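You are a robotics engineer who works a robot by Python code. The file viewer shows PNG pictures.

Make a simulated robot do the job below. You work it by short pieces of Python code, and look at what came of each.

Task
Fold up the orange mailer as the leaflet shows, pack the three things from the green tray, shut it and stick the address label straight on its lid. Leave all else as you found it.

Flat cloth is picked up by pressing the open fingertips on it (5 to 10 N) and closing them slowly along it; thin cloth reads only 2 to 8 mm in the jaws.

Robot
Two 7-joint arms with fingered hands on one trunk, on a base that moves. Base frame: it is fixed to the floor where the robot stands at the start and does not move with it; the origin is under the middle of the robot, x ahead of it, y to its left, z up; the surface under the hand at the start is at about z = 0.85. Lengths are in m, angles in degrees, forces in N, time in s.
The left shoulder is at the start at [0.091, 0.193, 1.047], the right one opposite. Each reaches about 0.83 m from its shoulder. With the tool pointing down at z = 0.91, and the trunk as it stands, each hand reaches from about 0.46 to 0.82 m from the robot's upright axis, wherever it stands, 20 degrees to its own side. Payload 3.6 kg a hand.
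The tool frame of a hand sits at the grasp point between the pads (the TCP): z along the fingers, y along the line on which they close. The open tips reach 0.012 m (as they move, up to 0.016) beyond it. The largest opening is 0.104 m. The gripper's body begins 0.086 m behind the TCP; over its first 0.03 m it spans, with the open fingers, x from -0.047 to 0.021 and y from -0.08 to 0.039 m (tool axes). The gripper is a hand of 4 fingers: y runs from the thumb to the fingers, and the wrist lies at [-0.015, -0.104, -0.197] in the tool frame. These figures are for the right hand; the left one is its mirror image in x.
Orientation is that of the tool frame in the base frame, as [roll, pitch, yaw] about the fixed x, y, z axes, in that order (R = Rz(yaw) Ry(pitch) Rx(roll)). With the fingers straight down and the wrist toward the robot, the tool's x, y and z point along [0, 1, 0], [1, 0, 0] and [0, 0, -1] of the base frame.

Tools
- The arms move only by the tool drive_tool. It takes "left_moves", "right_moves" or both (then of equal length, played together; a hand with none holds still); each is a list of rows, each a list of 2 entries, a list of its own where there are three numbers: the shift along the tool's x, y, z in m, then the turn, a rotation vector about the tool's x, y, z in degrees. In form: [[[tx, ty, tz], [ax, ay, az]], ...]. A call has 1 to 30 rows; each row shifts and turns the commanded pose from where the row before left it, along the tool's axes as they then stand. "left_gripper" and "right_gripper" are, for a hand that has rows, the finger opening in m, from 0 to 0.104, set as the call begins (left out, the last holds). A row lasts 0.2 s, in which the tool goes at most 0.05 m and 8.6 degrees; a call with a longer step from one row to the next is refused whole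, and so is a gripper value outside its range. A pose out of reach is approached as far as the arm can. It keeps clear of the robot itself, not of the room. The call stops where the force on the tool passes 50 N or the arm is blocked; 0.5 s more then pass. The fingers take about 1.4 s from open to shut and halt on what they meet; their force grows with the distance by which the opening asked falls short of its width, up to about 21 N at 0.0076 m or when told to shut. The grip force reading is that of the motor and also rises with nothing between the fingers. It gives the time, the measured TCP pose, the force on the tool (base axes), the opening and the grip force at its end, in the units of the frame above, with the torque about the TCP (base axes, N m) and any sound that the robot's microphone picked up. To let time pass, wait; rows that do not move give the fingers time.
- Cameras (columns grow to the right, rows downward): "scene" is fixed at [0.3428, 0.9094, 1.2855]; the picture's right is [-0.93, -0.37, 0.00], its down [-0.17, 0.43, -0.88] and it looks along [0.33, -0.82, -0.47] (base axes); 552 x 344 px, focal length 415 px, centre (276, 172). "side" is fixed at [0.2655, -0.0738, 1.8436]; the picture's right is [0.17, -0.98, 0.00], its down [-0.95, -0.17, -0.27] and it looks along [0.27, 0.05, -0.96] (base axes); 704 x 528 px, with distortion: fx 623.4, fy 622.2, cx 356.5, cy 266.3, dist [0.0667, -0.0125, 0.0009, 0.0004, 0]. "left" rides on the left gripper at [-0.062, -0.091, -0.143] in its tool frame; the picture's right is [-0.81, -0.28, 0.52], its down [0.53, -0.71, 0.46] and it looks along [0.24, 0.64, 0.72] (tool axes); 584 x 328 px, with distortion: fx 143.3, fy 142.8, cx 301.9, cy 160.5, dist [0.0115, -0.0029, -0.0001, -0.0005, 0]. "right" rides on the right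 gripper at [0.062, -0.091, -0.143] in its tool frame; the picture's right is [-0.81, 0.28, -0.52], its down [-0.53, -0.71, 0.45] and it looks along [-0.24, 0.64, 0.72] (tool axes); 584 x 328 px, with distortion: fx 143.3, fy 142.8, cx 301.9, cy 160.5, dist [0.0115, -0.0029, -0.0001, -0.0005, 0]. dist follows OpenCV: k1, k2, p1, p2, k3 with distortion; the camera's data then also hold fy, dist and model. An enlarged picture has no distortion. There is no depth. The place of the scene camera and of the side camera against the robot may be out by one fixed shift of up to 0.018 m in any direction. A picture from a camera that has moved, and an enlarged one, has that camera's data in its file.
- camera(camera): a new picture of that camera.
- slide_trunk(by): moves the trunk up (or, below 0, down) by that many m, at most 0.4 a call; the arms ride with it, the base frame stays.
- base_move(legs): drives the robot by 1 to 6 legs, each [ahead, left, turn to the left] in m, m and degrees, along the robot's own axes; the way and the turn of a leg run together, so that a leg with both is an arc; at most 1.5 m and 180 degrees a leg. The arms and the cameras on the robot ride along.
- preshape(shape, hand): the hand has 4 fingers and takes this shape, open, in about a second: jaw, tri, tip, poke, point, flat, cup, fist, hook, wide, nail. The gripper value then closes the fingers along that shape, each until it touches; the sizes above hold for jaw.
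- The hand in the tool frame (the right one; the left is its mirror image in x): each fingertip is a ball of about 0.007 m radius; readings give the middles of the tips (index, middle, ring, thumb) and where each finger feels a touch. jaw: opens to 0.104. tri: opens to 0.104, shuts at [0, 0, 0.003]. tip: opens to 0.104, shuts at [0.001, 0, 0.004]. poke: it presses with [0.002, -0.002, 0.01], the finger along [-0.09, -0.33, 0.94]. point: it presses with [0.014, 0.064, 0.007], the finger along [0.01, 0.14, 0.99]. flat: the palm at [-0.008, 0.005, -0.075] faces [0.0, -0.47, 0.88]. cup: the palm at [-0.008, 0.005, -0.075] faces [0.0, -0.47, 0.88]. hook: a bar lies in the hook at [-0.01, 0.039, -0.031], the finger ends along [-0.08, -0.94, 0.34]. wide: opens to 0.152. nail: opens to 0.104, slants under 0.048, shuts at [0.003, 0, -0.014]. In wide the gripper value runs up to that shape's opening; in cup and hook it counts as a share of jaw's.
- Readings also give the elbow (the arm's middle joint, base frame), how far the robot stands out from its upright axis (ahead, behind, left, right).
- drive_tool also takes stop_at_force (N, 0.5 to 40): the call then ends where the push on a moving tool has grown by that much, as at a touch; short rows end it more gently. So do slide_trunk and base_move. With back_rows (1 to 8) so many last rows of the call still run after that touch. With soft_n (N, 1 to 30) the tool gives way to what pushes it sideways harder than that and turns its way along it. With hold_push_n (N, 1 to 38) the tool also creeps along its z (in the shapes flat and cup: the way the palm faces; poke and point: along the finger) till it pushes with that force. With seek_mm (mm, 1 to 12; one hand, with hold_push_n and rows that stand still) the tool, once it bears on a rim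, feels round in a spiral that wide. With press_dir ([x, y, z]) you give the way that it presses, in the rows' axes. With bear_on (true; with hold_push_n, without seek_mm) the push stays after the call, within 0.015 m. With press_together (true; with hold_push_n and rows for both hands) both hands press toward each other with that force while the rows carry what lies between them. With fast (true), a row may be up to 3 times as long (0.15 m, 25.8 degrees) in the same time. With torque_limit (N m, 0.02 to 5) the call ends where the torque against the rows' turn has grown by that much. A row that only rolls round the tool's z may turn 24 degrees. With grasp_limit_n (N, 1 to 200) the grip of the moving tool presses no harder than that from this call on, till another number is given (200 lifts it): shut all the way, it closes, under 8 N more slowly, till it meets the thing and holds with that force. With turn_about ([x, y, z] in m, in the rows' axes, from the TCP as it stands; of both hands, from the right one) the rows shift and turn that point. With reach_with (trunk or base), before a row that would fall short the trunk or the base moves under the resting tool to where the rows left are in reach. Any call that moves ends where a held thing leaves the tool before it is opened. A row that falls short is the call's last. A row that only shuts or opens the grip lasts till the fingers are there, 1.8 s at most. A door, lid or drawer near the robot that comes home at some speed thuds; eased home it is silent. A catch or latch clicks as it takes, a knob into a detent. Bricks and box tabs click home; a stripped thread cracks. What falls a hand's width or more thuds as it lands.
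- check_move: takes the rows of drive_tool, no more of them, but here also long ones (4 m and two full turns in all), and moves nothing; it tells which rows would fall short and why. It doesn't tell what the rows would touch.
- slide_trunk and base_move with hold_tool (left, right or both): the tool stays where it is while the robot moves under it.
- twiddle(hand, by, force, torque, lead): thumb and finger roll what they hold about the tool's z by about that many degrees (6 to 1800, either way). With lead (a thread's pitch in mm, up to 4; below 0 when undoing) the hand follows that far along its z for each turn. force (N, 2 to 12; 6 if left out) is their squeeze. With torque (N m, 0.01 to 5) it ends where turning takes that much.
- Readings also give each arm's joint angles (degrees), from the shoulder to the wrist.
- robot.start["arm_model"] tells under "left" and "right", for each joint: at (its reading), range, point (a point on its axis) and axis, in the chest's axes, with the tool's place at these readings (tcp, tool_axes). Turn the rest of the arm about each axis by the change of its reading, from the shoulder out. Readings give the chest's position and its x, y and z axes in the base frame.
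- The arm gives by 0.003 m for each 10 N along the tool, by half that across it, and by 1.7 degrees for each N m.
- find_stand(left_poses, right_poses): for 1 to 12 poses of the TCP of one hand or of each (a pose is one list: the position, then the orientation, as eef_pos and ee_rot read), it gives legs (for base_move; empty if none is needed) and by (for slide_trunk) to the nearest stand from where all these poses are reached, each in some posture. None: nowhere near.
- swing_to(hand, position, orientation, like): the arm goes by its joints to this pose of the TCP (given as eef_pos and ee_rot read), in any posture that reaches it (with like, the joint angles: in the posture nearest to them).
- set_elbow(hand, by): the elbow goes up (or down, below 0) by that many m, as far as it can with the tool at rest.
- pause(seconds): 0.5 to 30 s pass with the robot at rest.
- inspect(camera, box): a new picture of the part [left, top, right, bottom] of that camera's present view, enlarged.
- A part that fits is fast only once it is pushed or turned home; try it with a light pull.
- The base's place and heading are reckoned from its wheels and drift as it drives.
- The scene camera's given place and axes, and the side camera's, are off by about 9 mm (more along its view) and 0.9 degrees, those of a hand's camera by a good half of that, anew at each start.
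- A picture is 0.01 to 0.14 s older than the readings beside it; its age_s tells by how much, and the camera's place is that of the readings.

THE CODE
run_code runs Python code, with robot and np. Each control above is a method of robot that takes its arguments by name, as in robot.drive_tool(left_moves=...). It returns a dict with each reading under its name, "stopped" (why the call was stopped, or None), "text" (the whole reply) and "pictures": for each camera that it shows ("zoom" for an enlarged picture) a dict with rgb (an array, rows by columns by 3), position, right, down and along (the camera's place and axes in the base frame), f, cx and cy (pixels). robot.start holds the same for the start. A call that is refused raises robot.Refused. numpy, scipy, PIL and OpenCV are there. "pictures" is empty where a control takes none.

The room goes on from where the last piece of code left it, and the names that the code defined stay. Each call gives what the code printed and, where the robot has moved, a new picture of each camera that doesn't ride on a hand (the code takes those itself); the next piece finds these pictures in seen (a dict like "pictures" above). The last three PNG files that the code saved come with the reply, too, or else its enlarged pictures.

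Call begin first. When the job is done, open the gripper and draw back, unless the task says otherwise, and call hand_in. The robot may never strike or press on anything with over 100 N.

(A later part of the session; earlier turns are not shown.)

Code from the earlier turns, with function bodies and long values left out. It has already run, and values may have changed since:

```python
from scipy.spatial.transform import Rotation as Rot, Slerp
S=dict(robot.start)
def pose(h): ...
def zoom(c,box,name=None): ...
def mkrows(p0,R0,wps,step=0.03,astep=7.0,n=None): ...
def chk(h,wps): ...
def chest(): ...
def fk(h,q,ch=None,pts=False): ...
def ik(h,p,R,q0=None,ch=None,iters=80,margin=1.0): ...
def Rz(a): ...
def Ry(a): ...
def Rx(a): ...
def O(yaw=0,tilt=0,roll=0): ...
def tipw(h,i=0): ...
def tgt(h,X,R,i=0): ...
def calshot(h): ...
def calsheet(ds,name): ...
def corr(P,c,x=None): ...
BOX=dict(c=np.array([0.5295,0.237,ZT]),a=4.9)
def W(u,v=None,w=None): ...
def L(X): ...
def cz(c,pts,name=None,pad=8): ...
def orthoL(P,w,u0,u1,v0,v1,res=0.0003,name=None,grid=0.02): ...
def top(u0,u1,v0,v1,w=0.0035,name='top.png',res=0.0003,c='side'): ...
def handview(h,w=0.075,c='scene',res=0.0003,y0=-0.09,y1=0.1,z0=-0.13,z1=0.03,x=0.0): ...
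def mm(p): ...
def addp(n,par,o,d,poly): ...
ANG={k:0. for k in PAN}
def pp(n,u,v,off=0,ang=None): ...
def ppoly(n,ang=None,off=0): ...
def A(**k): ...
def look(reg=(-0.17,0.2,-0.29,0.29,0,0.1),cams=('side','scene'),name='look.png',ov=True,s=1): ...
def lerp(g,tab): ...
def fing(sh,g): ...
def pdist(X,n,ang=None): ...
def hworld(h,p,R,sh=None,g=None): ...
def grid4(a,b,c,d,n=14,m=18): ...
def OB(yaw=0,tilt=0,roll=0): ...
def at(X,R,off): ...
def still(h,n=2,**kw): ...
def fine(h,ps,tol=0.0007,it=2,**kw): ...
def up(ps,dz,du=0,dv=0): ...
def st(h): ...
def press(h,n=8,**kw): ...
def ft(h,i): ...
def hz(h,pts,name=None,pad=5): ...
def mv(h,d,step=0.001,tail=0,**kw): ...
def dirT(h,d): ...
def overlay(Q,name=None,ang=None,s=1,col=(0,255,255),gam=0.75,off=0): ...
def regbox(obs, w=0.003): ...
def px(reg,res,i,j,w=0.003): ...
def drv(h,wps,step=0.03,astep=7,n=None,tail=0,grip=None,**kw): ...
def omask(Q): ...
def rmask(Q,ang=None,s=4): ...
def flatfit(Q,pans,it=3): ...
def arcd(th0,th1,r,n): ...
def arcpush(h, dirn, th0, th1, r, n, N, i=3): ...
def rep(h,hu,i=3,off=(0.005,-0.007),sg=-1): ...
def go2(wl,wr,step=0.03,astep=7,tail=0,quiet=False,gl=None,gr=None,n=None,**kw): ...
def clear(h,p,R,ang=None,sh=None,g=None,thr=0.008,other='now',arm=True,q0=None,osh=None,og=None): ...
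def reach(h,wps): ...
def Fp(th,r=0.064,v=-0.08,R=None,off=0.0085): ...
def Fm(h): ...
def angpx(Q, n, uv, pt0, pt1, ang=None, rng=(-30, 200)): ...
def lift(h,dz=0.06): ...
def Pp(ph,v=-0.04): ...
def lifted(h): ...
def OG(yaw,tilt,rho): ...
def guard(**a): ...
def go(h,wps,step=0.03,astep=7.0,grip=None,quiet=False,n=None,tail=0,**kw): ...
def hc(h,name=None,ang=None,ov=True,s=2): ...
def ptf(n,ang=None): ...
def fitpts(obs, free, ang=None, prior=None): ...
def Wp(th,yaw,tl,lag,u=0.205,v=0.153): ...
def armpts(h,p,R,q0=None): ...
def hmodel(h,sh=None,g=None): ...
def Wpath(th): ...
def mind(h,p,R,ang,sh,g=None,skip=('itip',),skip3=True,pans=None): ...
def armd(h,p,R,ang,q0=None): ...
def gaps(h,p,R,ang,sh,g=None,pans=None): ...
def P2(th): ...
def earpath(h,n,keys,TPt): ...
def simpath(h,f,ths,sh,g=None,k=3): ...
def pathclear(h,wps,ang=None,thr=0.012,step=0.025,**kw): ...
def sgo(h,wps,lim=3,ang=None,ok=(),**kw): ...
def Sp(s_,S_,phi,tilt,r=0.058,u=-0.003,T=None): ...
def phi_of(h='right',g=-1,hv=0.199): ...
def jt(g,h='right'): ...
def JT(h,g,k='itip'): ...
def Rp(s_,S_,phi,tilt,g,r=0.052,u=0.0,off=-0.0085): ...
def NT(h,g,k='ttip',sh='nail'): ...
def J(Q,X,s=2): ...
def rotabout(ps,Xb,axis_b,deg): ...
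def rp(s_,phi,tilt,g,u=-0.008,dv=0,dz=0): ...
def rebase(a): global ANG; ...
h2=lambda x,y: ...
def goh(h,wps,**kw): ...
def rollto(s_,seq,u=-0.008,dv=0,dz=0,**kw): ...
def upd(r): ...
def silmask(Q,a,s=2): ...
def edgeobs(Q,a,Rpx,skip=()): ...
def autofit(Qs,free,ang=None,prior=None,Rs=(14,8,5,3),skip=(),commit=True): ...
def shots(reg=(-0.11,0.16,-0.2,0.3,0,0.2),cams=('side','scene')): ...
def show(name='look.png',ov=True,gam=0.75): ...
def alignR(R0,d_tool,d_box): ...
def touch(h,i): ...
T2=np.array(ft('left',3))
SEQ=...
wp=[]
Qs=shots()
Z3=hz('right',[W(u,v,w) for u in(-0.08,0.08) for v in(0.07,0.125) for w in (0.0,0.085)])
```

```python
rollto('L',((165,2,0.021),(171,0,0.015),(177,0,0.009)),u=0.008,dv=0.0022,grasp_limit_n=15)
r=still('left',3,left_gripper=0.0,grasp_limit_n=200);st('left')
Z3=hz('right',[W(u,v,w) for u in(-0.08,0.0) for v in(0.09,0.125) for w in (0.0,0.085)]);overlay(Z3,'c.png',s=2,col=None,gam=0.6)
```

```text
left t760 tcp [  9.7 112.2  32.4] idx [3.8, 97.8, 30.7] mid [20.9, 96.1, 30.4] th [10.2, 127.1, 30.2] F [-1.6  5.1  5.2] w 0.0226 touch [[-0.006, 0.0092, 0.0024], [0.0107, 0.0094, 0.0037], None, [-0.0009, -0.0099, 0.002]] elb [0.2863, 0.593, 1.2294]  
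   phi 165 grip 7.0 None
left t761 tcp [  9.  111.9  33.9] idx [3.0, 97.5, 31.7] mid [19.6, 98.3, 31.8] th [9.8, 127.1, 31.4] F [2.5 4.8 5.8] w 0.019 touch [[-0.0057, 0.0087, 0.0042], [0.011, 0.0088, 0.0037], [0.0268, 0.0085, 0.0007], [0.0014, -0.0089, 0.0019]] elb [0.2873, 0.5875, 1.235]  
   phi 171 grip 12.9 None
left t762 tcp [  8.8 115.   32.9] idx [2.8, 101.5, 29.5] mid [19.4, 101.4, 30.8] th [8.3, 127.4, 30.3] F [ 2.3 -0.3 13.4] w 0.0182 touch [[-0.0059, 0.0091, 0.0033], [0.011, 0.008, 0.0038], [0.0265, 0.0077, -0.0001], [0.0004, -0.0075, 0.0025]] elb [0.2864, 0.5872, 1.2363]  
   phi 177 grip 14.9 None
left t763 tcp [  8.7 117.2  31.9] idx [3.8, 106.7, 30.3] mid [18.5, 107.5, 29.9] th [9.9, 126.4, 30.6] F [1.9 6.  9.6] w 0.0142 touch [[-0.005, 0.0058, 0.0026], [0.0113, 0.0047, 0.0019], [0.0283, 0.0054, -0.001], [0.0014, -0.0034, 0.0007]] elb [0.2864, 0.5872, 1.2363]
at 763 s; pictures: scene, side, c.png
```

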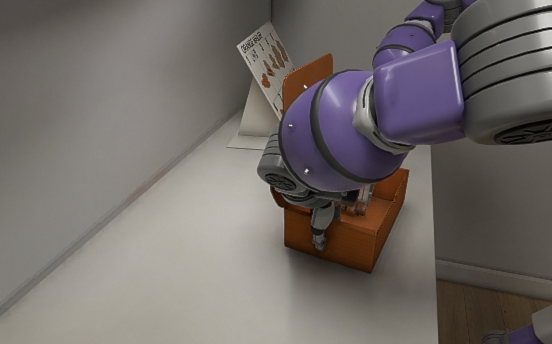

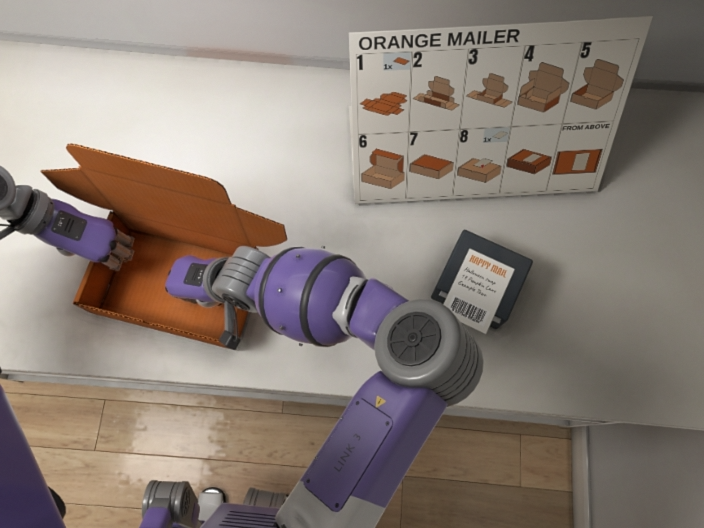

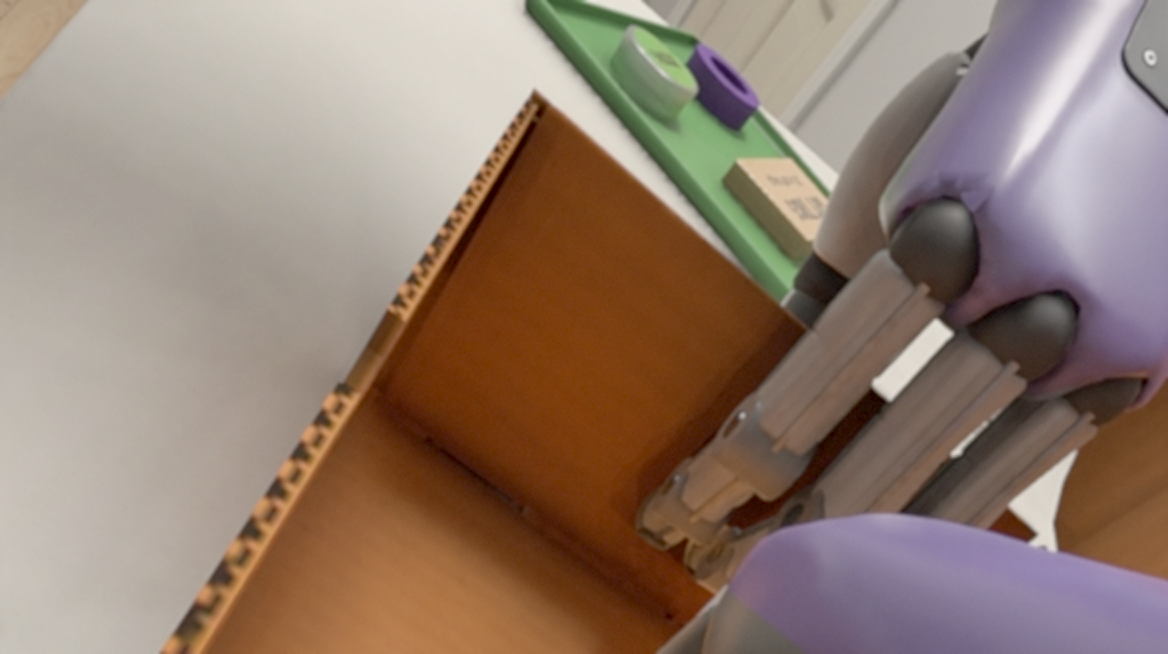

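```python
ANG.update(SL=90,TL=75,IL=105)
mv('left',[0,0.001,0],step=0.001)
press('left',8)
lift('right',0.13)
upd(robot.preshape(shape='poke',hand='right'));upd(robot.pause(seconds=1.5));print(S['right_fingertips'])
Qs=shots();a=autofit(Qs,['du','dv','yaw','B','lid']);st('left')
PKdr=[-0.09,-0.33,0.94];TK=np.array([0.0025,0.0005,0.0033])
pl_=pose('left')
for yaw in (80,70,60,50):
   for du in (0,0.1):
    pr=at([-0.063,0.1148,0.088],alignR(OB(yaw),PKdr,[du,0,-1]),TK)
    X,r_,N=hworld('right',*pr,'poke');X2,r2,N2=hworld('left',*pl_)
    D=(np.linalg.norm(X[:,None]-X2[None],axis=2)-r_[:,None]-r2[None]).min()
    print(yaw,du,round(D*1000),clear('right',*pr,sh='poke',thr=0.006),np.round(ik('right',*pr)[0]),chk('right',[up(pr,0.03),pr])['text'][:150].split('\n')[0])
```

```text
left t764 tcp [  8.8 117.6  31.8] idx [3.9, 107.1, 30.2] mid [18.6, 107.9, 29.9] th [10.0, 126.8, 30.5] F [ 2.4  2.3 10.1] w 0.0142 touch [[-0.0049, 0.0054, 0.0021], [0.0103, 0.0047, 0.002], [0.027, 0.0056, -0.0016], [0.0008, -0.0041, 0.0013]] elb [0.2864, 0.5872, 1.2363]  
left t765 tcp [  8.8 117.5  32.1] idx [2.2, 107.2, 30.9] mid [18.8, 107.3, 31.9] th [8.7, 126.3, 31.5] F [4.2 3.3 6.6] w 0.0142 touch [[-0.0056, 0.0054, 0.0024], [0.0108, 0.0045, 0.0012], [0.0272, 0.005, -0.001], [-0.0005, -0.0038, 0.0004]] elb [0.2848, 0.5848, 1.2378]  
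right t767 tcp [-10.4 -50.3 131.2] idx [-16.0, -32.6, 127.0] mid [2.1, -33.4, 127.3] th [-11.5, -67.9, 127.9] F [-0.2  0.2 -0.2] w 0.0194 touch None elb [0.3418, -0.1531, 1.2642]  
right t768 tcp [ -9.5 -50.  142.9] idx [-15.1, -32.4, 138.7] mid [3.0, -33.1, 139.0] th [-10.6, -67.6, 139.6] F [-1.2  1.  -0.8] w 0.0194 touch None elb [0.3408, -0.1546, 1.2668]  
[[0.0035, 0.0005, 0.0035], [-0.0089, -0.0044, -0.0464], [-0.025, -0.0075, -0.0553], [0.0065, -0.0036, -0.0414]]
fit {'du': 0.0001, 'dv': -0.0021, 'yaw': 0.9, 'B': 87.0, 'lid': -0.2} n 230 med 0.26
{'c': array([0.4598, 0.2583, 0.85  ]), 'a': -4.00426978317802} {'base': 0.0, 'F': 89.5, 'B': 87.0, 'lid': -0.2, 'tuck': 0.7, 'eFL': 85.0, 'eBL': 91.0, 'SL': 90.0, 'TL': 75.0, 'IL': 105.0, 'wL': 8.1, 'eFR': 92.5, 'eBR': 90.0, 'SR': 90.0, 'TR': 90.0, 'IR': 90.0, 'wR': 0.5, 'pitch': 0.0}
left t771 tcp [  8.5 117.4  31.6] idx [2.1, 107.2, 28.0] mid [20.3, 107.5, 31.0] th [8.1, 126.2, 29.4] F [ 1.8 -0.4  7.9] w 0.0111 touch [[-0.0055, 0.0042, 0.0025], [0.0112, 0.0054, 0.0006], [0.0272, 0.0044, -0.002], [-0.0003, -0.0039, 0.0021]] elb [0.2848, 0.5848, 1.2378]  
80 0 10 IK54, SL:itip 6, TL:itip 1, IL:itip 3, other:r1-palm 10 [-65. 146.  75. 119.  51. -19.  40.] right hand would fall short: row 1, 2 (row 1: joint 1, 2 at its end (1 is at the shoulder); short by 0.082 m and 10.0 degrees; another posture of the 
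80 0.1 15 IK55, SL:itip 6, TL:itip 1, IL:itip 3, other:r1-palm 15 [-65. 146.  75. 121.  42. -21.  43.] right hand would fall short: row 1, 2 (row 1: joint 1, 2 at its end (1 is at the shoulder); short by 0.078 m and 9.0 degrees; another posture of the a
70 0 11 IK56, SL:itip 6, TL:itip 1, IL:itip 3, other:r1-palm 11 [-65. 146.  75. 123.  32. -26.  64.] right hand would fall short: row 1, 2 (row 1: joint 1, 2 at its end (1 is at the shoulder); short by 0.077 m and 11.0 degrees; another posture of the 
70 0.1 15 IK57, SL:itip 6, TL:itip 1, IL:itip 3, other:r1-palm 15 [-65. 146.  74. 125.  25. -28.  65.] right hand would fall short: row 1, 2 (row 1: joint 1, 2 at its end (1 is at the shoulder); short by 0.077 m and 11.0 degrees; another posture of the 
60 0 13 IK63, SL:itip 6, TL:itip 1, IL:itip 3, other:r1-palm 13 [-65. 146.  74. 127.  23. -35.  78.] right hand would fall short: row 1, 2 (row 1: joint 1, 2 at its end (1 is at the shoulder); short by 0.08 m and 15.0 degrees; another posture of the a
60 0.1 17 IK65, SL:itip 6, TL:itip 1, IL:itip 3, other:r1-palm 17 [-65. 146.  73. 128.  16. -37.  78.] right hand would fall short: row 1, 2 (row 1: joint 1, 2 at its end (1 is at the shoulder); short by 0.079 m and 15.0 degrees; another posture of the 
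50 0 16 IK75, SL:itip 6, TL:itip 1, IL:itip 3, other:r1-palm 16 [-65. 146.  74. 130.  18. -44.  87.] right hand would fall short: row 1, 2 (row 1: joint 1, 2 at its end (1 is at the shoulder); short by 0.084 m and 19.0 degrees; another posture of the 
50 0.1 20 IK77, SL:itip 6, TL:itip 1, IL:itip 3, other:r1-palm 20 [-65. 146.  73. 131.  12. -45.  87.] right hand would fall short: row 1, 2 (row 1: joint 1, 2 at its end (1 is at the shoulder); short by 0.082 m and 19.0 degrees; another posture of the
at 771 s; pictures: scene, side, 1130_zoom.png, 1131_zoom.png
```

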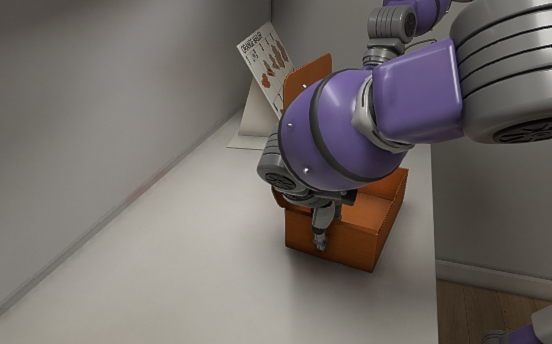

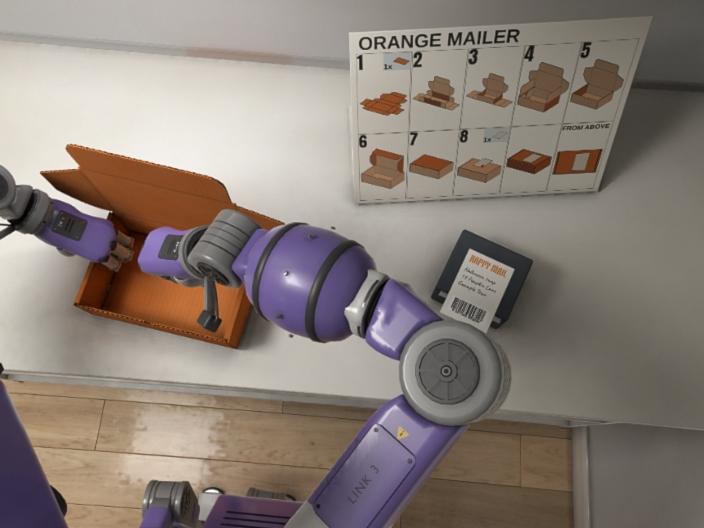

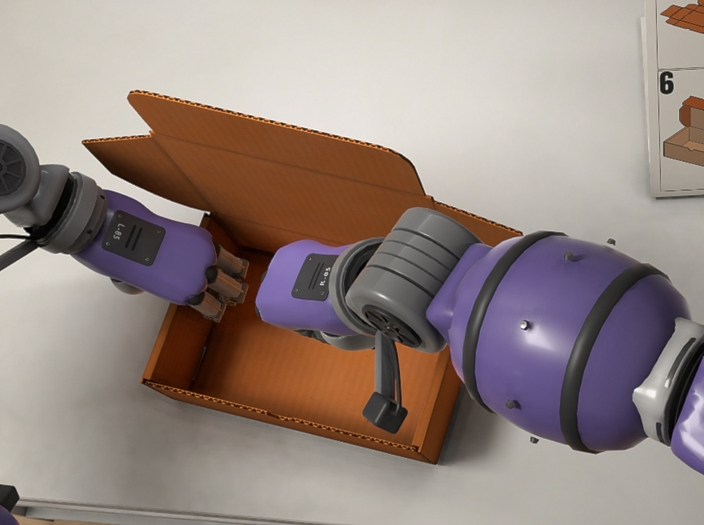

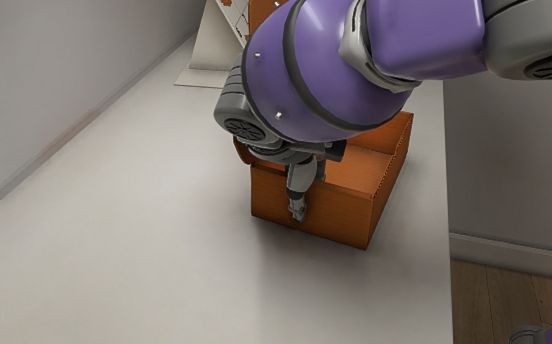

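```python
go('right',[up(pose('right'),0.02,dv=-0.12)])
p0=pose('left');Xl=L(p0[0]);Rrel=Rz(BOX['a']).T@p0[1]
r=mv('left',[0,0,0.003],step=0.001,tail=1)
cN=np.array([0.475,0.150,0.85]);aN=2.0
tgt=(cN+Rz(aN)@(Xl+[0,0,0.001]),Rz(aN)@Rrel)
assert reach('left',[tgt])
goh('left',[tgt],step=0.006,tail=1)
BOX['c']=cN;BOX['a']=aN
Qs=shots();a=autofit(Qs,['du','dv','yaw'],Rs=(20,14,8),commit=False);a=autofit(Qs,['du','dv','yaw','B','lid'],ang=a);show();st('left')
```

```text
right t773 tcp [ -12.1 -167.9  164.4] idx [-15.6, -167.2, 160.9] mid [-3.7, -173.1, 210.8] th [-19.0, -171.3, 205.8] F [-0.5 -0.2  0.1] w 0.0001 touch None elb [0.266, -0.2484, 1.246]  
left t774 tcp [  8.1 116.8  33.5] idx [1.7, 106.6, 29.9] mid [18.8, 107.6, 32.0] th [7.8, 125.6, 31.3] F [2.4 0.3 4.5] w 0.0093 touch [[-0.0059, 0.005, 0.0031], [0.0112, 0.0041, 0.0006], [0.0268, 0.0037, -0.0019], [0.0, -0.0037, 0.0015]] elb [0.2867, 0.589, 1.2358]  
left every row is in reach
left t778 tcp [19.3 12.2 28.4] idx [14.9, 1.8, 26.2] mid [30.5, 3.9, 26.0] th [17.1, 21.7, 27.0] F [-0.4  0.8  6.7] w 0.0093 touch [[-0.0053, 0.0056, 0.0033], [0.0109, 0.004, 0.002], [0.0264, 0.0024, -0.0014], [-0.0004, -0.004, 0.0022]] elb [0.3156, 0.5544, 1.2106]  
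fit {'du': 0.013, 'dv': -0.0068, 'yaw': 5.8} n 242 med 0.66
fit {'du': 0.0124, 'dv': -0.0068, 'yaw': 5.7, 'B': 86.4, 'lid': 0.0} n 241 med 0.25
{'c': array([0.4869, 0.1512, 0.85  ]), 'a': 7.684529495787993} {'base': 0.0, 'F': 89.5, 'B': 86.4, 'lid': 0.0, 'tuck': 0.7, 'eFL': 85.0, 'eBL': 91.0, 'SL': 90.0, 'TL': 75.0, 'IL': 105.0, 'wL': 8.1, 'eFR': 92.5, 'eBR': 90.0, 'SR': 90.0, 'TR': 90.0, 'IR': 90.0, 'wR': 0.5, 'pitch': 0.0}
left t778 tcp [  8.8 117.8  28.4] idx [2.4, 108.5, 26.2] mid [18.1, 107.4, 26.0] th [8.6, 127.6, 27.0] F [-0.2  0.8  6.7] w 0.0093 touch [[-0.0053, 0.0056, 0.0033], [0.0109, 0.004, 0.002], [0.0264, 0.0024, -0.0014], [-0.0004, -0.004, 0.0022]] elb [0.3156, 0.5544, 1.2106]
at 778 s; pictures: scene, side, look.png
```

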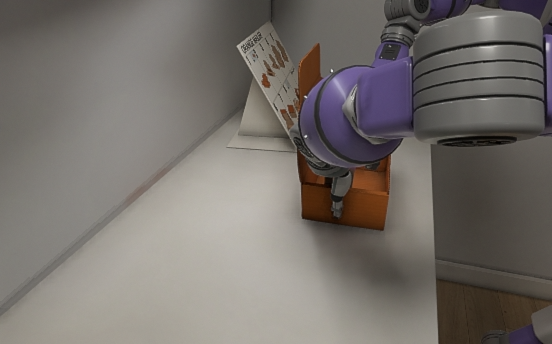

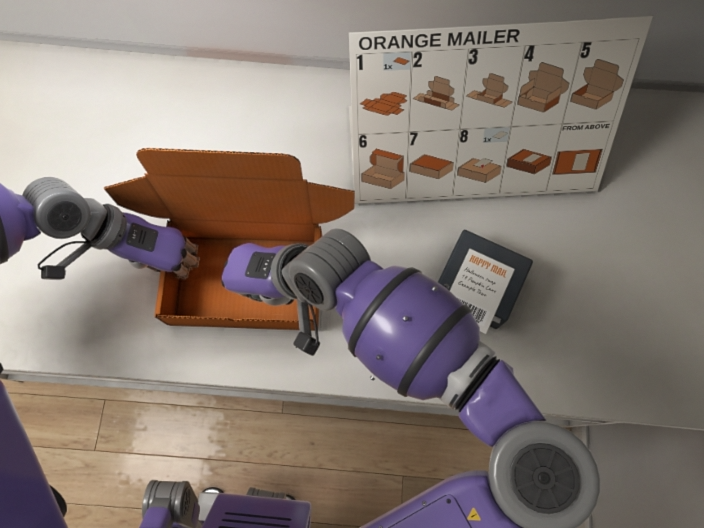

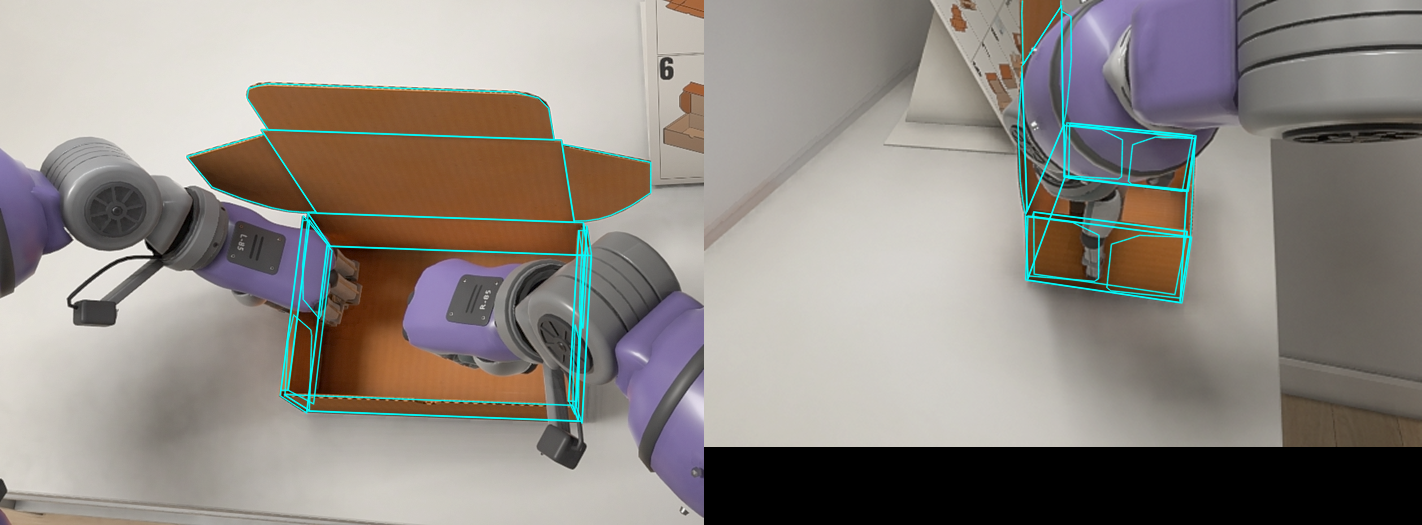

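```python
goh('left',[(pose('left')[0],OB(-91))],n=4,tail=1)
Qs=shots();a=autofit(Qs,['du','dv','yaw','B','lid']);st('left')
print(np.round(Rot.from_matrix(OB(-90).T@pose('left')[1]).as_rotvec(degrees=True),1))
TK=np.array(S['right_fingertips'][0]);pl_=pose('left')
for yaw in (80,70,60,50):
   for du in (0.08,):
    pr=at([-0.062,0.1148,0.088],alignR(OB(yaw),PKdr,[du,0,-1]),TK)
    X,r_,N=hworld('right',*pr,'poke');X2,r2,N2=hworld('left',*pl_)
    D=(np.linalg.norm(X[:,None]-X2[None],axis=2)-r_[:,None]-r2[None]).min()
    print(yaw,du,round(D*1000),clear('right',*pr,sh='poke',thr=0.006),np.round(ik('right',*pr)[0]),chk('right',[up(pr,0.03),pr])['text'][:150].split('\n')[0])
```

```text
left t779 tcp [  8.7 117.6  28.3] idx [3.3, 108.7, 24.7] mid [18.3, 107.6, 26.5] th [8.4, 126.3, 26.3] F [0.9 1.2 6.8] w 0.0097 touch [[-0.0044, 0.0053, 0.003], [0.0103, 0.0059, 0.0027], [0.0266, 0.0045, -0.001], [-0.0004, -0.0043, 0.0017]] elb [0.3151, 0.5564, 1.2239]  
fit {'du': -0.0001, 'dv': -0.0, 'yaw': -0.0, 'B': 86.5, 'lid': -0.0} n 239 med 0.26
{'c': array([0.4869, 0.1511, 0.85  ]), 'a': 7.653653204108668} {'base': 0.0, 'F': 89.5, 'B': 86.5, 'lid': -0.0, 'tuck': 0.7, 'eFL': 85.0, 'eBL': 91.0, 'SL': 90.0, 'TL': 75.0, 'IL': 105.0, 'wL': 8.1, 'eFR': 92.5, 'eBR': 90.0, 'SR': 90.0, 'TR': 90.0, 'IR': 90.0, 'wR': 0.5, 'pitch': 0.0}
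left t779 tcp [  8.7 117.7  28.3] idx [3.3, 108.8, 24.7] mid [18.3, 107.7, 26.5] th [8.4, 126.4, 26.3] F [0.9 1.2 6.8] w 0.0097 touch [[-0.0044, 0.0053, 0.003], [0.0103, 0.0059, 0.0027], [0.0266, 0.0045, -0.001], [-0.0004, -0.0043, 0.0017]] elb [0.3151, 0.5564, 1.2239]  
[-0.1 -0.2  1.1]
80 0.08 12 SL:itip 6, TL:itip 1, IL:itip 3, other:r1-palm 12 [-59. 138.  69. 116. 116. -18. -36.] every row is in reach
70 0.08 13 SL:itip 6, TL:itip 1, IL:itip 3, other:r1-palm 13 [-58. 136.  66. 123.  68. -13.  16.] every row is in reach
60 0.08 15 SL:itip 6, TL:itip 1, IL:itip 3, other:r1-palm 15 [-65. 134.  73. 128.  37. -24.  48.] every row is in reach
50 0.08 18 SL:itip 6, TL:itip 1, IL:itip 3, other:r1-palm 18 [-65. 135.  71. 133.  19. -36.  71.] every row is in reach
at 779 s; pictures: scene, side, 1152_zoom.png, 1153_zoom.png
```

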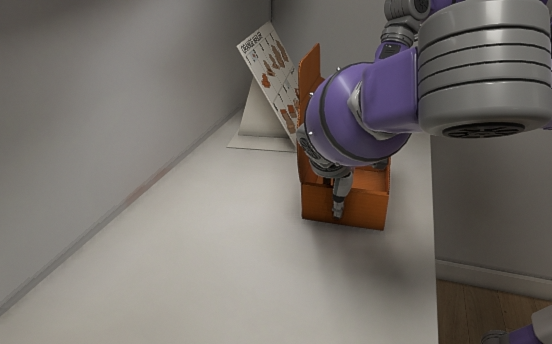

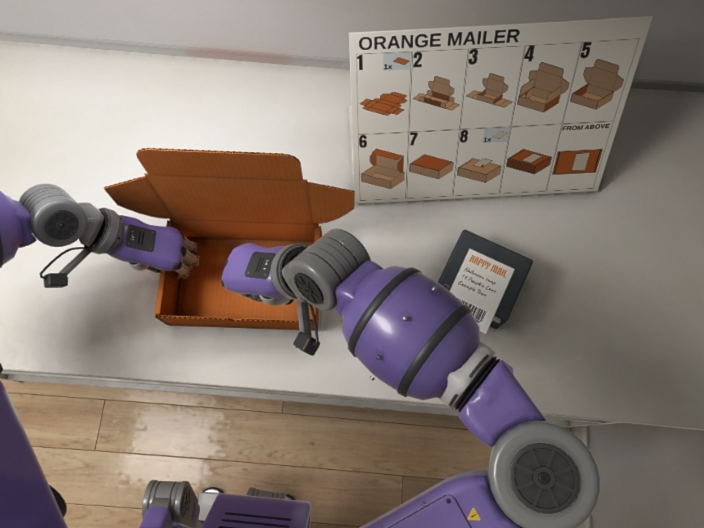

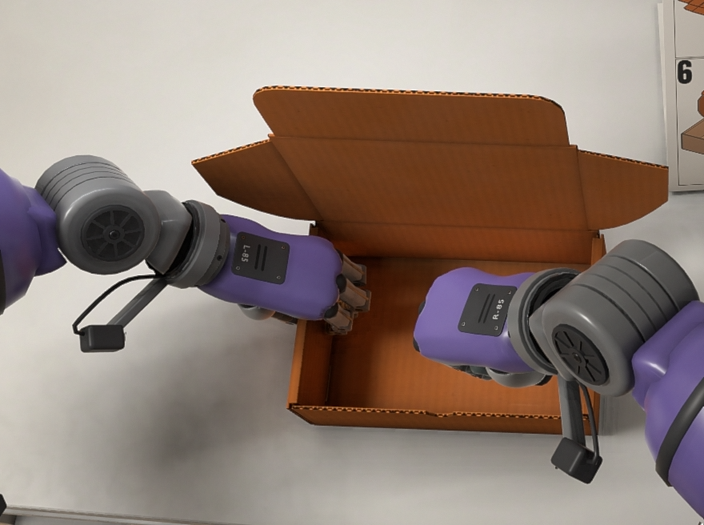

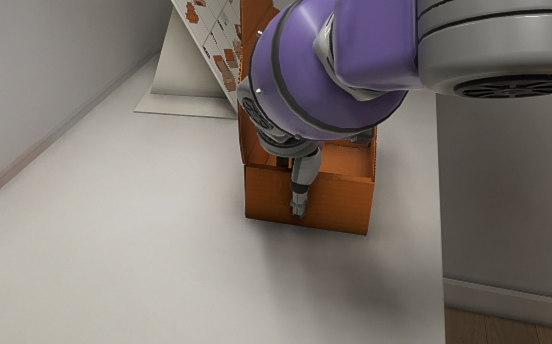

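```python
Rk=alignR(OB(60),PKdr,[0.08,0,-1])
pr=at([-0.062,0.1142,0.088],Rk,TK)
sgo('right',[up(pr,0.05,dv=-0.08),up(pr,0.03,dv=-0.015),up(pr,0.010)],lim=2)
TK=np.array(S['right_fingertips'][0]);pr=at([-0.062,0.1142,0.088],Rk,TK)
fine('right',up(pr,0.005),it=3);st('right');st('left')
r=mv('right',[0,0,-0.012],step=0.001,stop_at_force=4)
Z2=hz('left',[W(u,v,w) for u in(-0.09,-0.03) for v in(0.10,0.135) for w in (0.06,0.11)]);overlay(Z2,'c.png',s=2,col=None,gam=0.6)
```

```text
path right {'TL:itip': 11.0, 'other:r1-palm': 19.0}
right t782 tcp [-59.9 112.2 100.1] idx [-62.2, 115.5, 97.1] mid [-61.0, 89.0, 141.4] th [-73.5, 98.5, 137.4] F [-0.6  0.1  0. ] w 0.0001 touch None elb [0.3351, -0.1892, 1.1711]  
right t783 tcp [-59.4 110.1  94.6] idx [-61.7, 113.3, 91.6] mid [-60.8, 86.7, 135.9] th [-73.2, 96.4, 131.9] F [-0.6 -0.7 -0.3] w 0.0001 touch None elb [0.3363, -0.1856, 1.1782]  
left t783 tcp [  8.4 117.4  28.4] idx [3.0, 108.5, 24.8] mid [18.8, 108.9, 26.6] th [8.2, 126.1, 26.4] F [0.1 1.7 5.4] w 0.0094 touch [[-0.0053, 0.005, 0.0034], [0.0102, 0.0042, 0.002], [0.0269, 0.0042, -0.0006], [0.0003, -0.0058, 0.002]] elb [0.3172, 0.555, 1.2229]  
right t786 tcp [-59.1 111.8  88. ] idx [-59.8, 114.8, 86.3] mid [-60.6, 88.5, 129.3] th [-72.9, 98.2, 125.3] F [ 0.1 -0.1  1.8] w 0.0001 touch [[0.0013, -0.0026, 0.0082], None, None, None] elb [0.3362, -0.1802, 1.1798] stopped in row 12 (right hand): the force on the tool changed by as much as was asked; the
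at 786 s; pictures: scene, side, c.png
```

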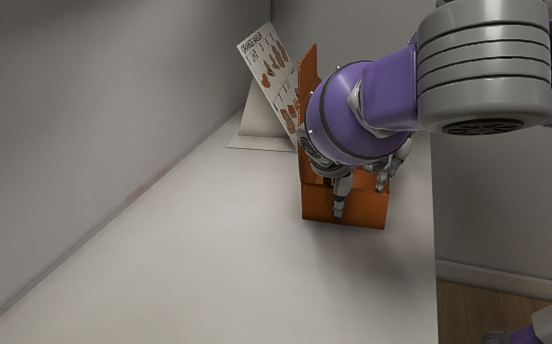

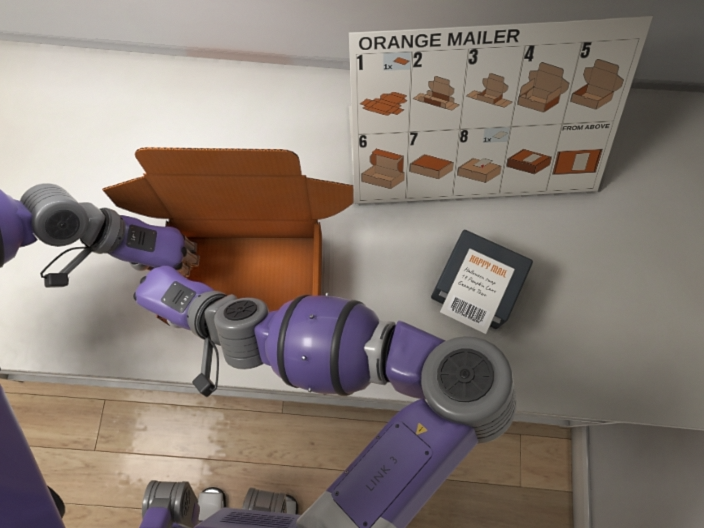

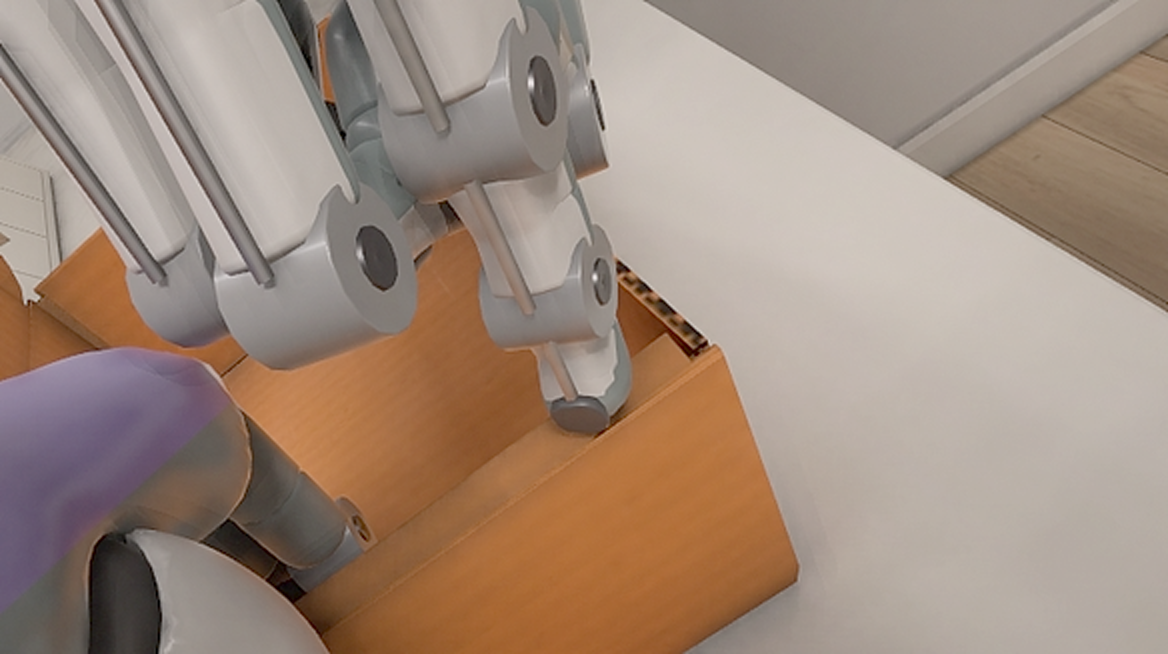

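```python
mv('right',[0,-0.0007,0],step=0.001)
for N in (12,20,28,35):
    r=still('right',4,hold_push_n=N,press_dir=dirT('right',[0,0,-1]));st('right')
    X=L(tipw('right',0))
    if r['text'].count('click')>=2 or S['right_touch'] is None or abs(X[1]-0.1145)>0.004: break
st('left')
Z2=hz('left',[W(u,v,w) for u in(-0.09,-0.03) for v in(0.10,0.135) for w in (0.06,0.11)]);overlay(Z2,'c.png',s=2,col=None,gam=0.6)
Z3=hz('right',[W(u,v,w) for u in(-0.08,0.08) for v in(0.10,0.125) for w in (0.0,0.03)]);overlay(Z3,'b.png',s=2,col=None,gam=0.6)
```

```text
right t787 tcp [-59.3 108.5  87.8] idx [-59.7, 112.2, 85.7] mid [-60.7, 85.2, 129.1] th [-73.1, 94.9, 125.1] F [0.8 1.1 0.7] w 0.0001 touch [[0.0003, -0.0023, 0.0081], None, None, None] elb [0.3333, -0.185, 1.1811]  
right t788 tcp [-60.1 108.6  85.9] idx [-59.8, 111.8, 82.0] mid [-61.8, 85.2, 127.1] th [-74.2, 94.9, 123.1] F [-0.3  1.  11.5] w 0.0001 touch [[-0.0019, 0.0022, 0.0093], None, None, None] elb [0.3355, -0.1837, 1.1758]  
right t789 tcp [-60.5 110.   86. ] idx [-61.6, 112.2, 83.8] mid [-62.4, 86.4, 127.1] th [-74.8, 96.0, 123.0] F [ 0.6  1.1 20.5] w 0.0001 touch [[-0.0022, 0.0031, 0.0097], None, None, None] elb [0.3355, -0.1851, 1.178]  
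right t790 tcp [-60.2 110.5  85.9] idx [-61.3, 112.7, 83.7] mid [-62.2, 86.8, 127.0] th [-74.6, 96.4, 122.8] F [ 3.   1.9 29. ] w 0.0001 touch [[-0.0023, 0.0016, 0.0091], None, None, None] elb [0.3354, -0.1847, 1.172]  
  >>> heard click, click
  >> heard: click, click
right t792 tcp [-61.6 114.7  84.2] idx [-62.9, 116.3, 81.2] mid [-63.2, 90.9, 125.2] th [-75.7, 100.4, 121.1] F [-0.9  7.1 34.2] w 0.0001 touch [[0.0007, -0.0007, 0.0076], None, None, None] elb [0.3376, -0.1868, 1.171]  
left t792 tcp [  6.9 117.4  29.6] idx [1.6, 108.2, 26.1] mid [17.9, 108.6, 27.1] th [5.0, 125.7, 27.8] F [ 1.8 -0.9  0.3] w 0.0092 touch [[-0.0049, 0.0045, 0.0026], [0.0097, 0.0042, 0.0016], [0.0262, 0.0027, -0.0015], [-0.0013, -0.0037, 0.0013]] elb [0.3171, 0.5534, 1.2236]
at 791 s; pictures: scene, side, c.png, b.png
```

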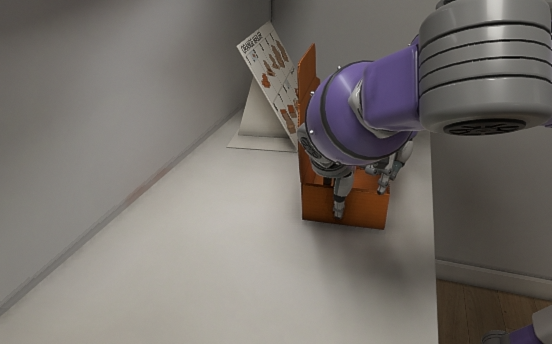

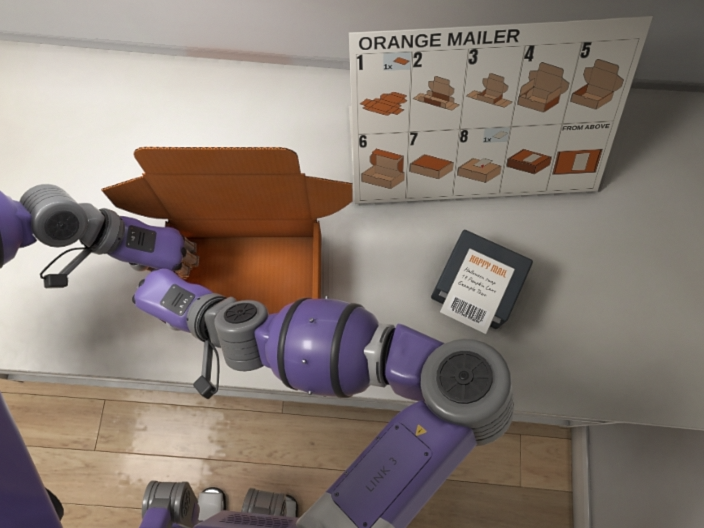

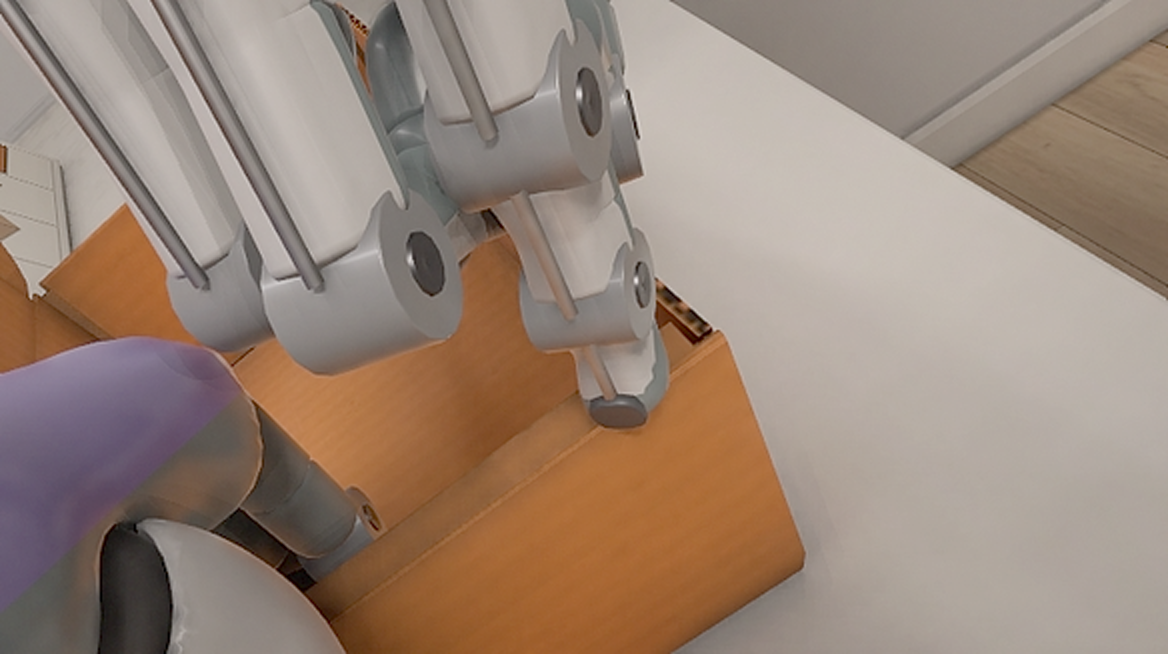

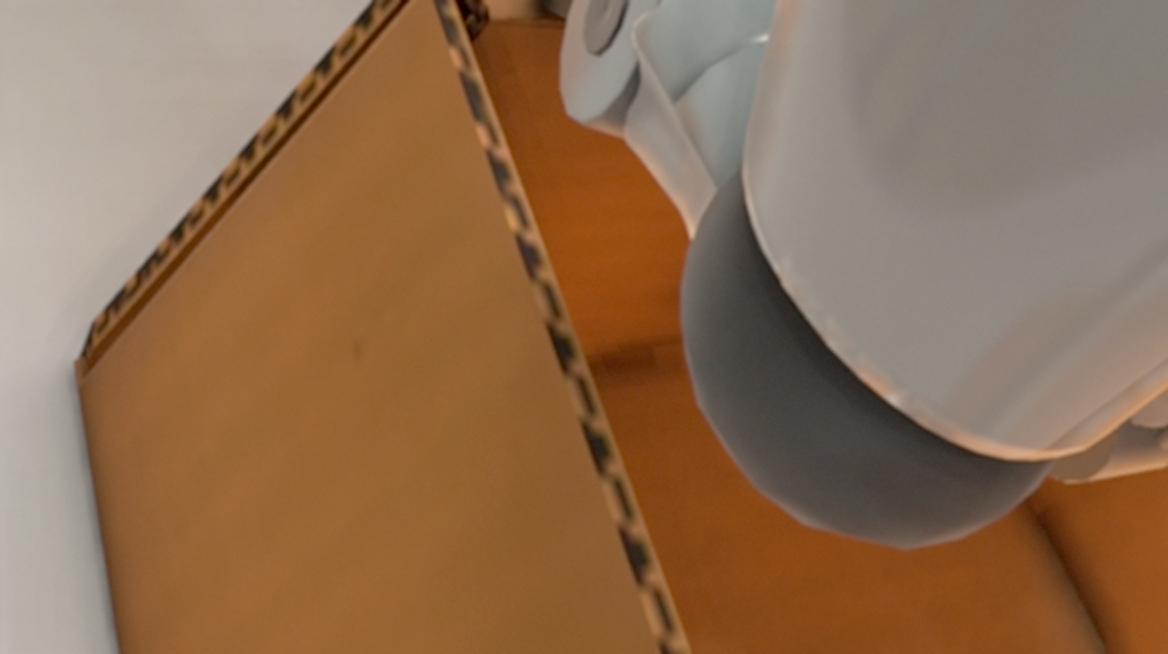

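```python
still('right',4,hold_push_n=8,press_dir=dirT('right',[0,0,-1]));st('right')
still('left',4,left_gripper=0.03);st('left')
lift('right',0.04)
go('right',[up(pose('right'),0.03,dv=-0.08),(W(-0.04,-0.10,0.17),OB(80,10))])
lift('left',0.10)
go('left',[up(pose('left'),0.03,dv=0.12,du=-0.03)])
ANG.update(SL=90,TL=90,IL=90,eFL=90,eBL=90,eFR=90)
Qs=shots();a=autofit(Qs,['du','dv','yaw','B','lid','F','wL','wR','tuck']);show()
Z3=hz('right',[W(u,v,w) for u in(-0.08,0.08) for v in(0.10,0.125) for w in (0.0,0.08)]);overlay(Z3,'b.png',s=2,col=None,gam=0.6)
Z1=cz('side',[W(u,v,w) for u in(-0.09,0.09) for v in(0.06,0.135) for w in (0,0.08)],pad=0);overlay(Z1,'c.png',s=2,col=None,gam=0.6)
```

```text
right t792 tcp [-59.9 110.9  84.4] idx [-65.2, 108.7, 81.9] mid [-61.6, 87.6, 125.7] th [-74.0, 97.2, 121.6] F [1.2 6.2 5.8] w 0.0001 touch [[-0.0005, -0.0051, 0.0072], None, None, None] elb [0.3363, -0.1828, 1.177]  
left t795 tcp [  7.3 116.8  29.6] idx [1.9, 95.7, 25.7] mid [17.3, 95.1, 25.7] th [8.3, 139.6, 26.3] F [-0.3 -0.6  0.6] w 0.0293 touch None elb [0.3171, 0.5534, 1.2236]  
right t796 tcp [-60.7 108.1 119.7] idx [-62.0, 110.5, 117.3] mid [-62.2, 85.0, 161.1] th [-74.2, 95.1, 156.1] F [ 0.2  1.1 -0.4] w 0.0001 touch None elb [0.3334, -0.1855, 1.2154]  
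right t798 tcp [-38.5 -99.3 171.4] idx [-40.4, -97.9, 168.7] mid [-31.8, -113.2, 216.3] th [-46.5, -108.4, 210.5] F [-0.3 -0.6 -0.5] w 0.0001 touch None elb [0.2566, -0.183, 1.3625]  
left t800 tcp [  8.8 117.  127.3] idx [3.3, 95.9, 123.4] mid [18.7, 95.3, 123.4] th [9.8, 139.8, 124.0] F [ 0.7  0.1 -0.5] w 0.0293 touch None elb [0.2914, 0.5651, 1.2776]  
left t802 tcp [-23.8 237.3 160.1] idx [-29.2, 216.2, 156.2] mid [-13.8, 215.6, 156.3] th [-22.8, 260.1, 156.8] F [ 0.4 -0.6  0.7] w 0.0293 touch None elb [0.2021, 0.6441, 1.2716]  
fit {'du': 0.0149, 'dv': -0.0142, 'yaw': 8.5, 'B': 86.4, 'lid': -0.3, 'F': 89.7, 'wL': 8.2, 'wR': -1.1, 'tuck': 0.7} n 332 med 0.24
{'c': array([0.5012, 0.1502, 0.85  ]), 'a': 16.186416346153454} {'base': 0.0, 'F': 89.7, 'B': 86.4, 'lid': -0.3, 'tuck': 0.7, 'eFL': 90.0, 'eBL': 90.0, 'SL': 90.0, 'TL': 90.0, 'IL': 90.0, 'wL': 8.2, 'eFR': 90.0, 'eBR': 90.0, 'SR': 90.0, 'TR': 90.0, 'IR': 90.0, 'wR': -1.1, 'pitch': 0.0}
at 801 s; pictures: scene, side, look.png, b.png, c.png
```

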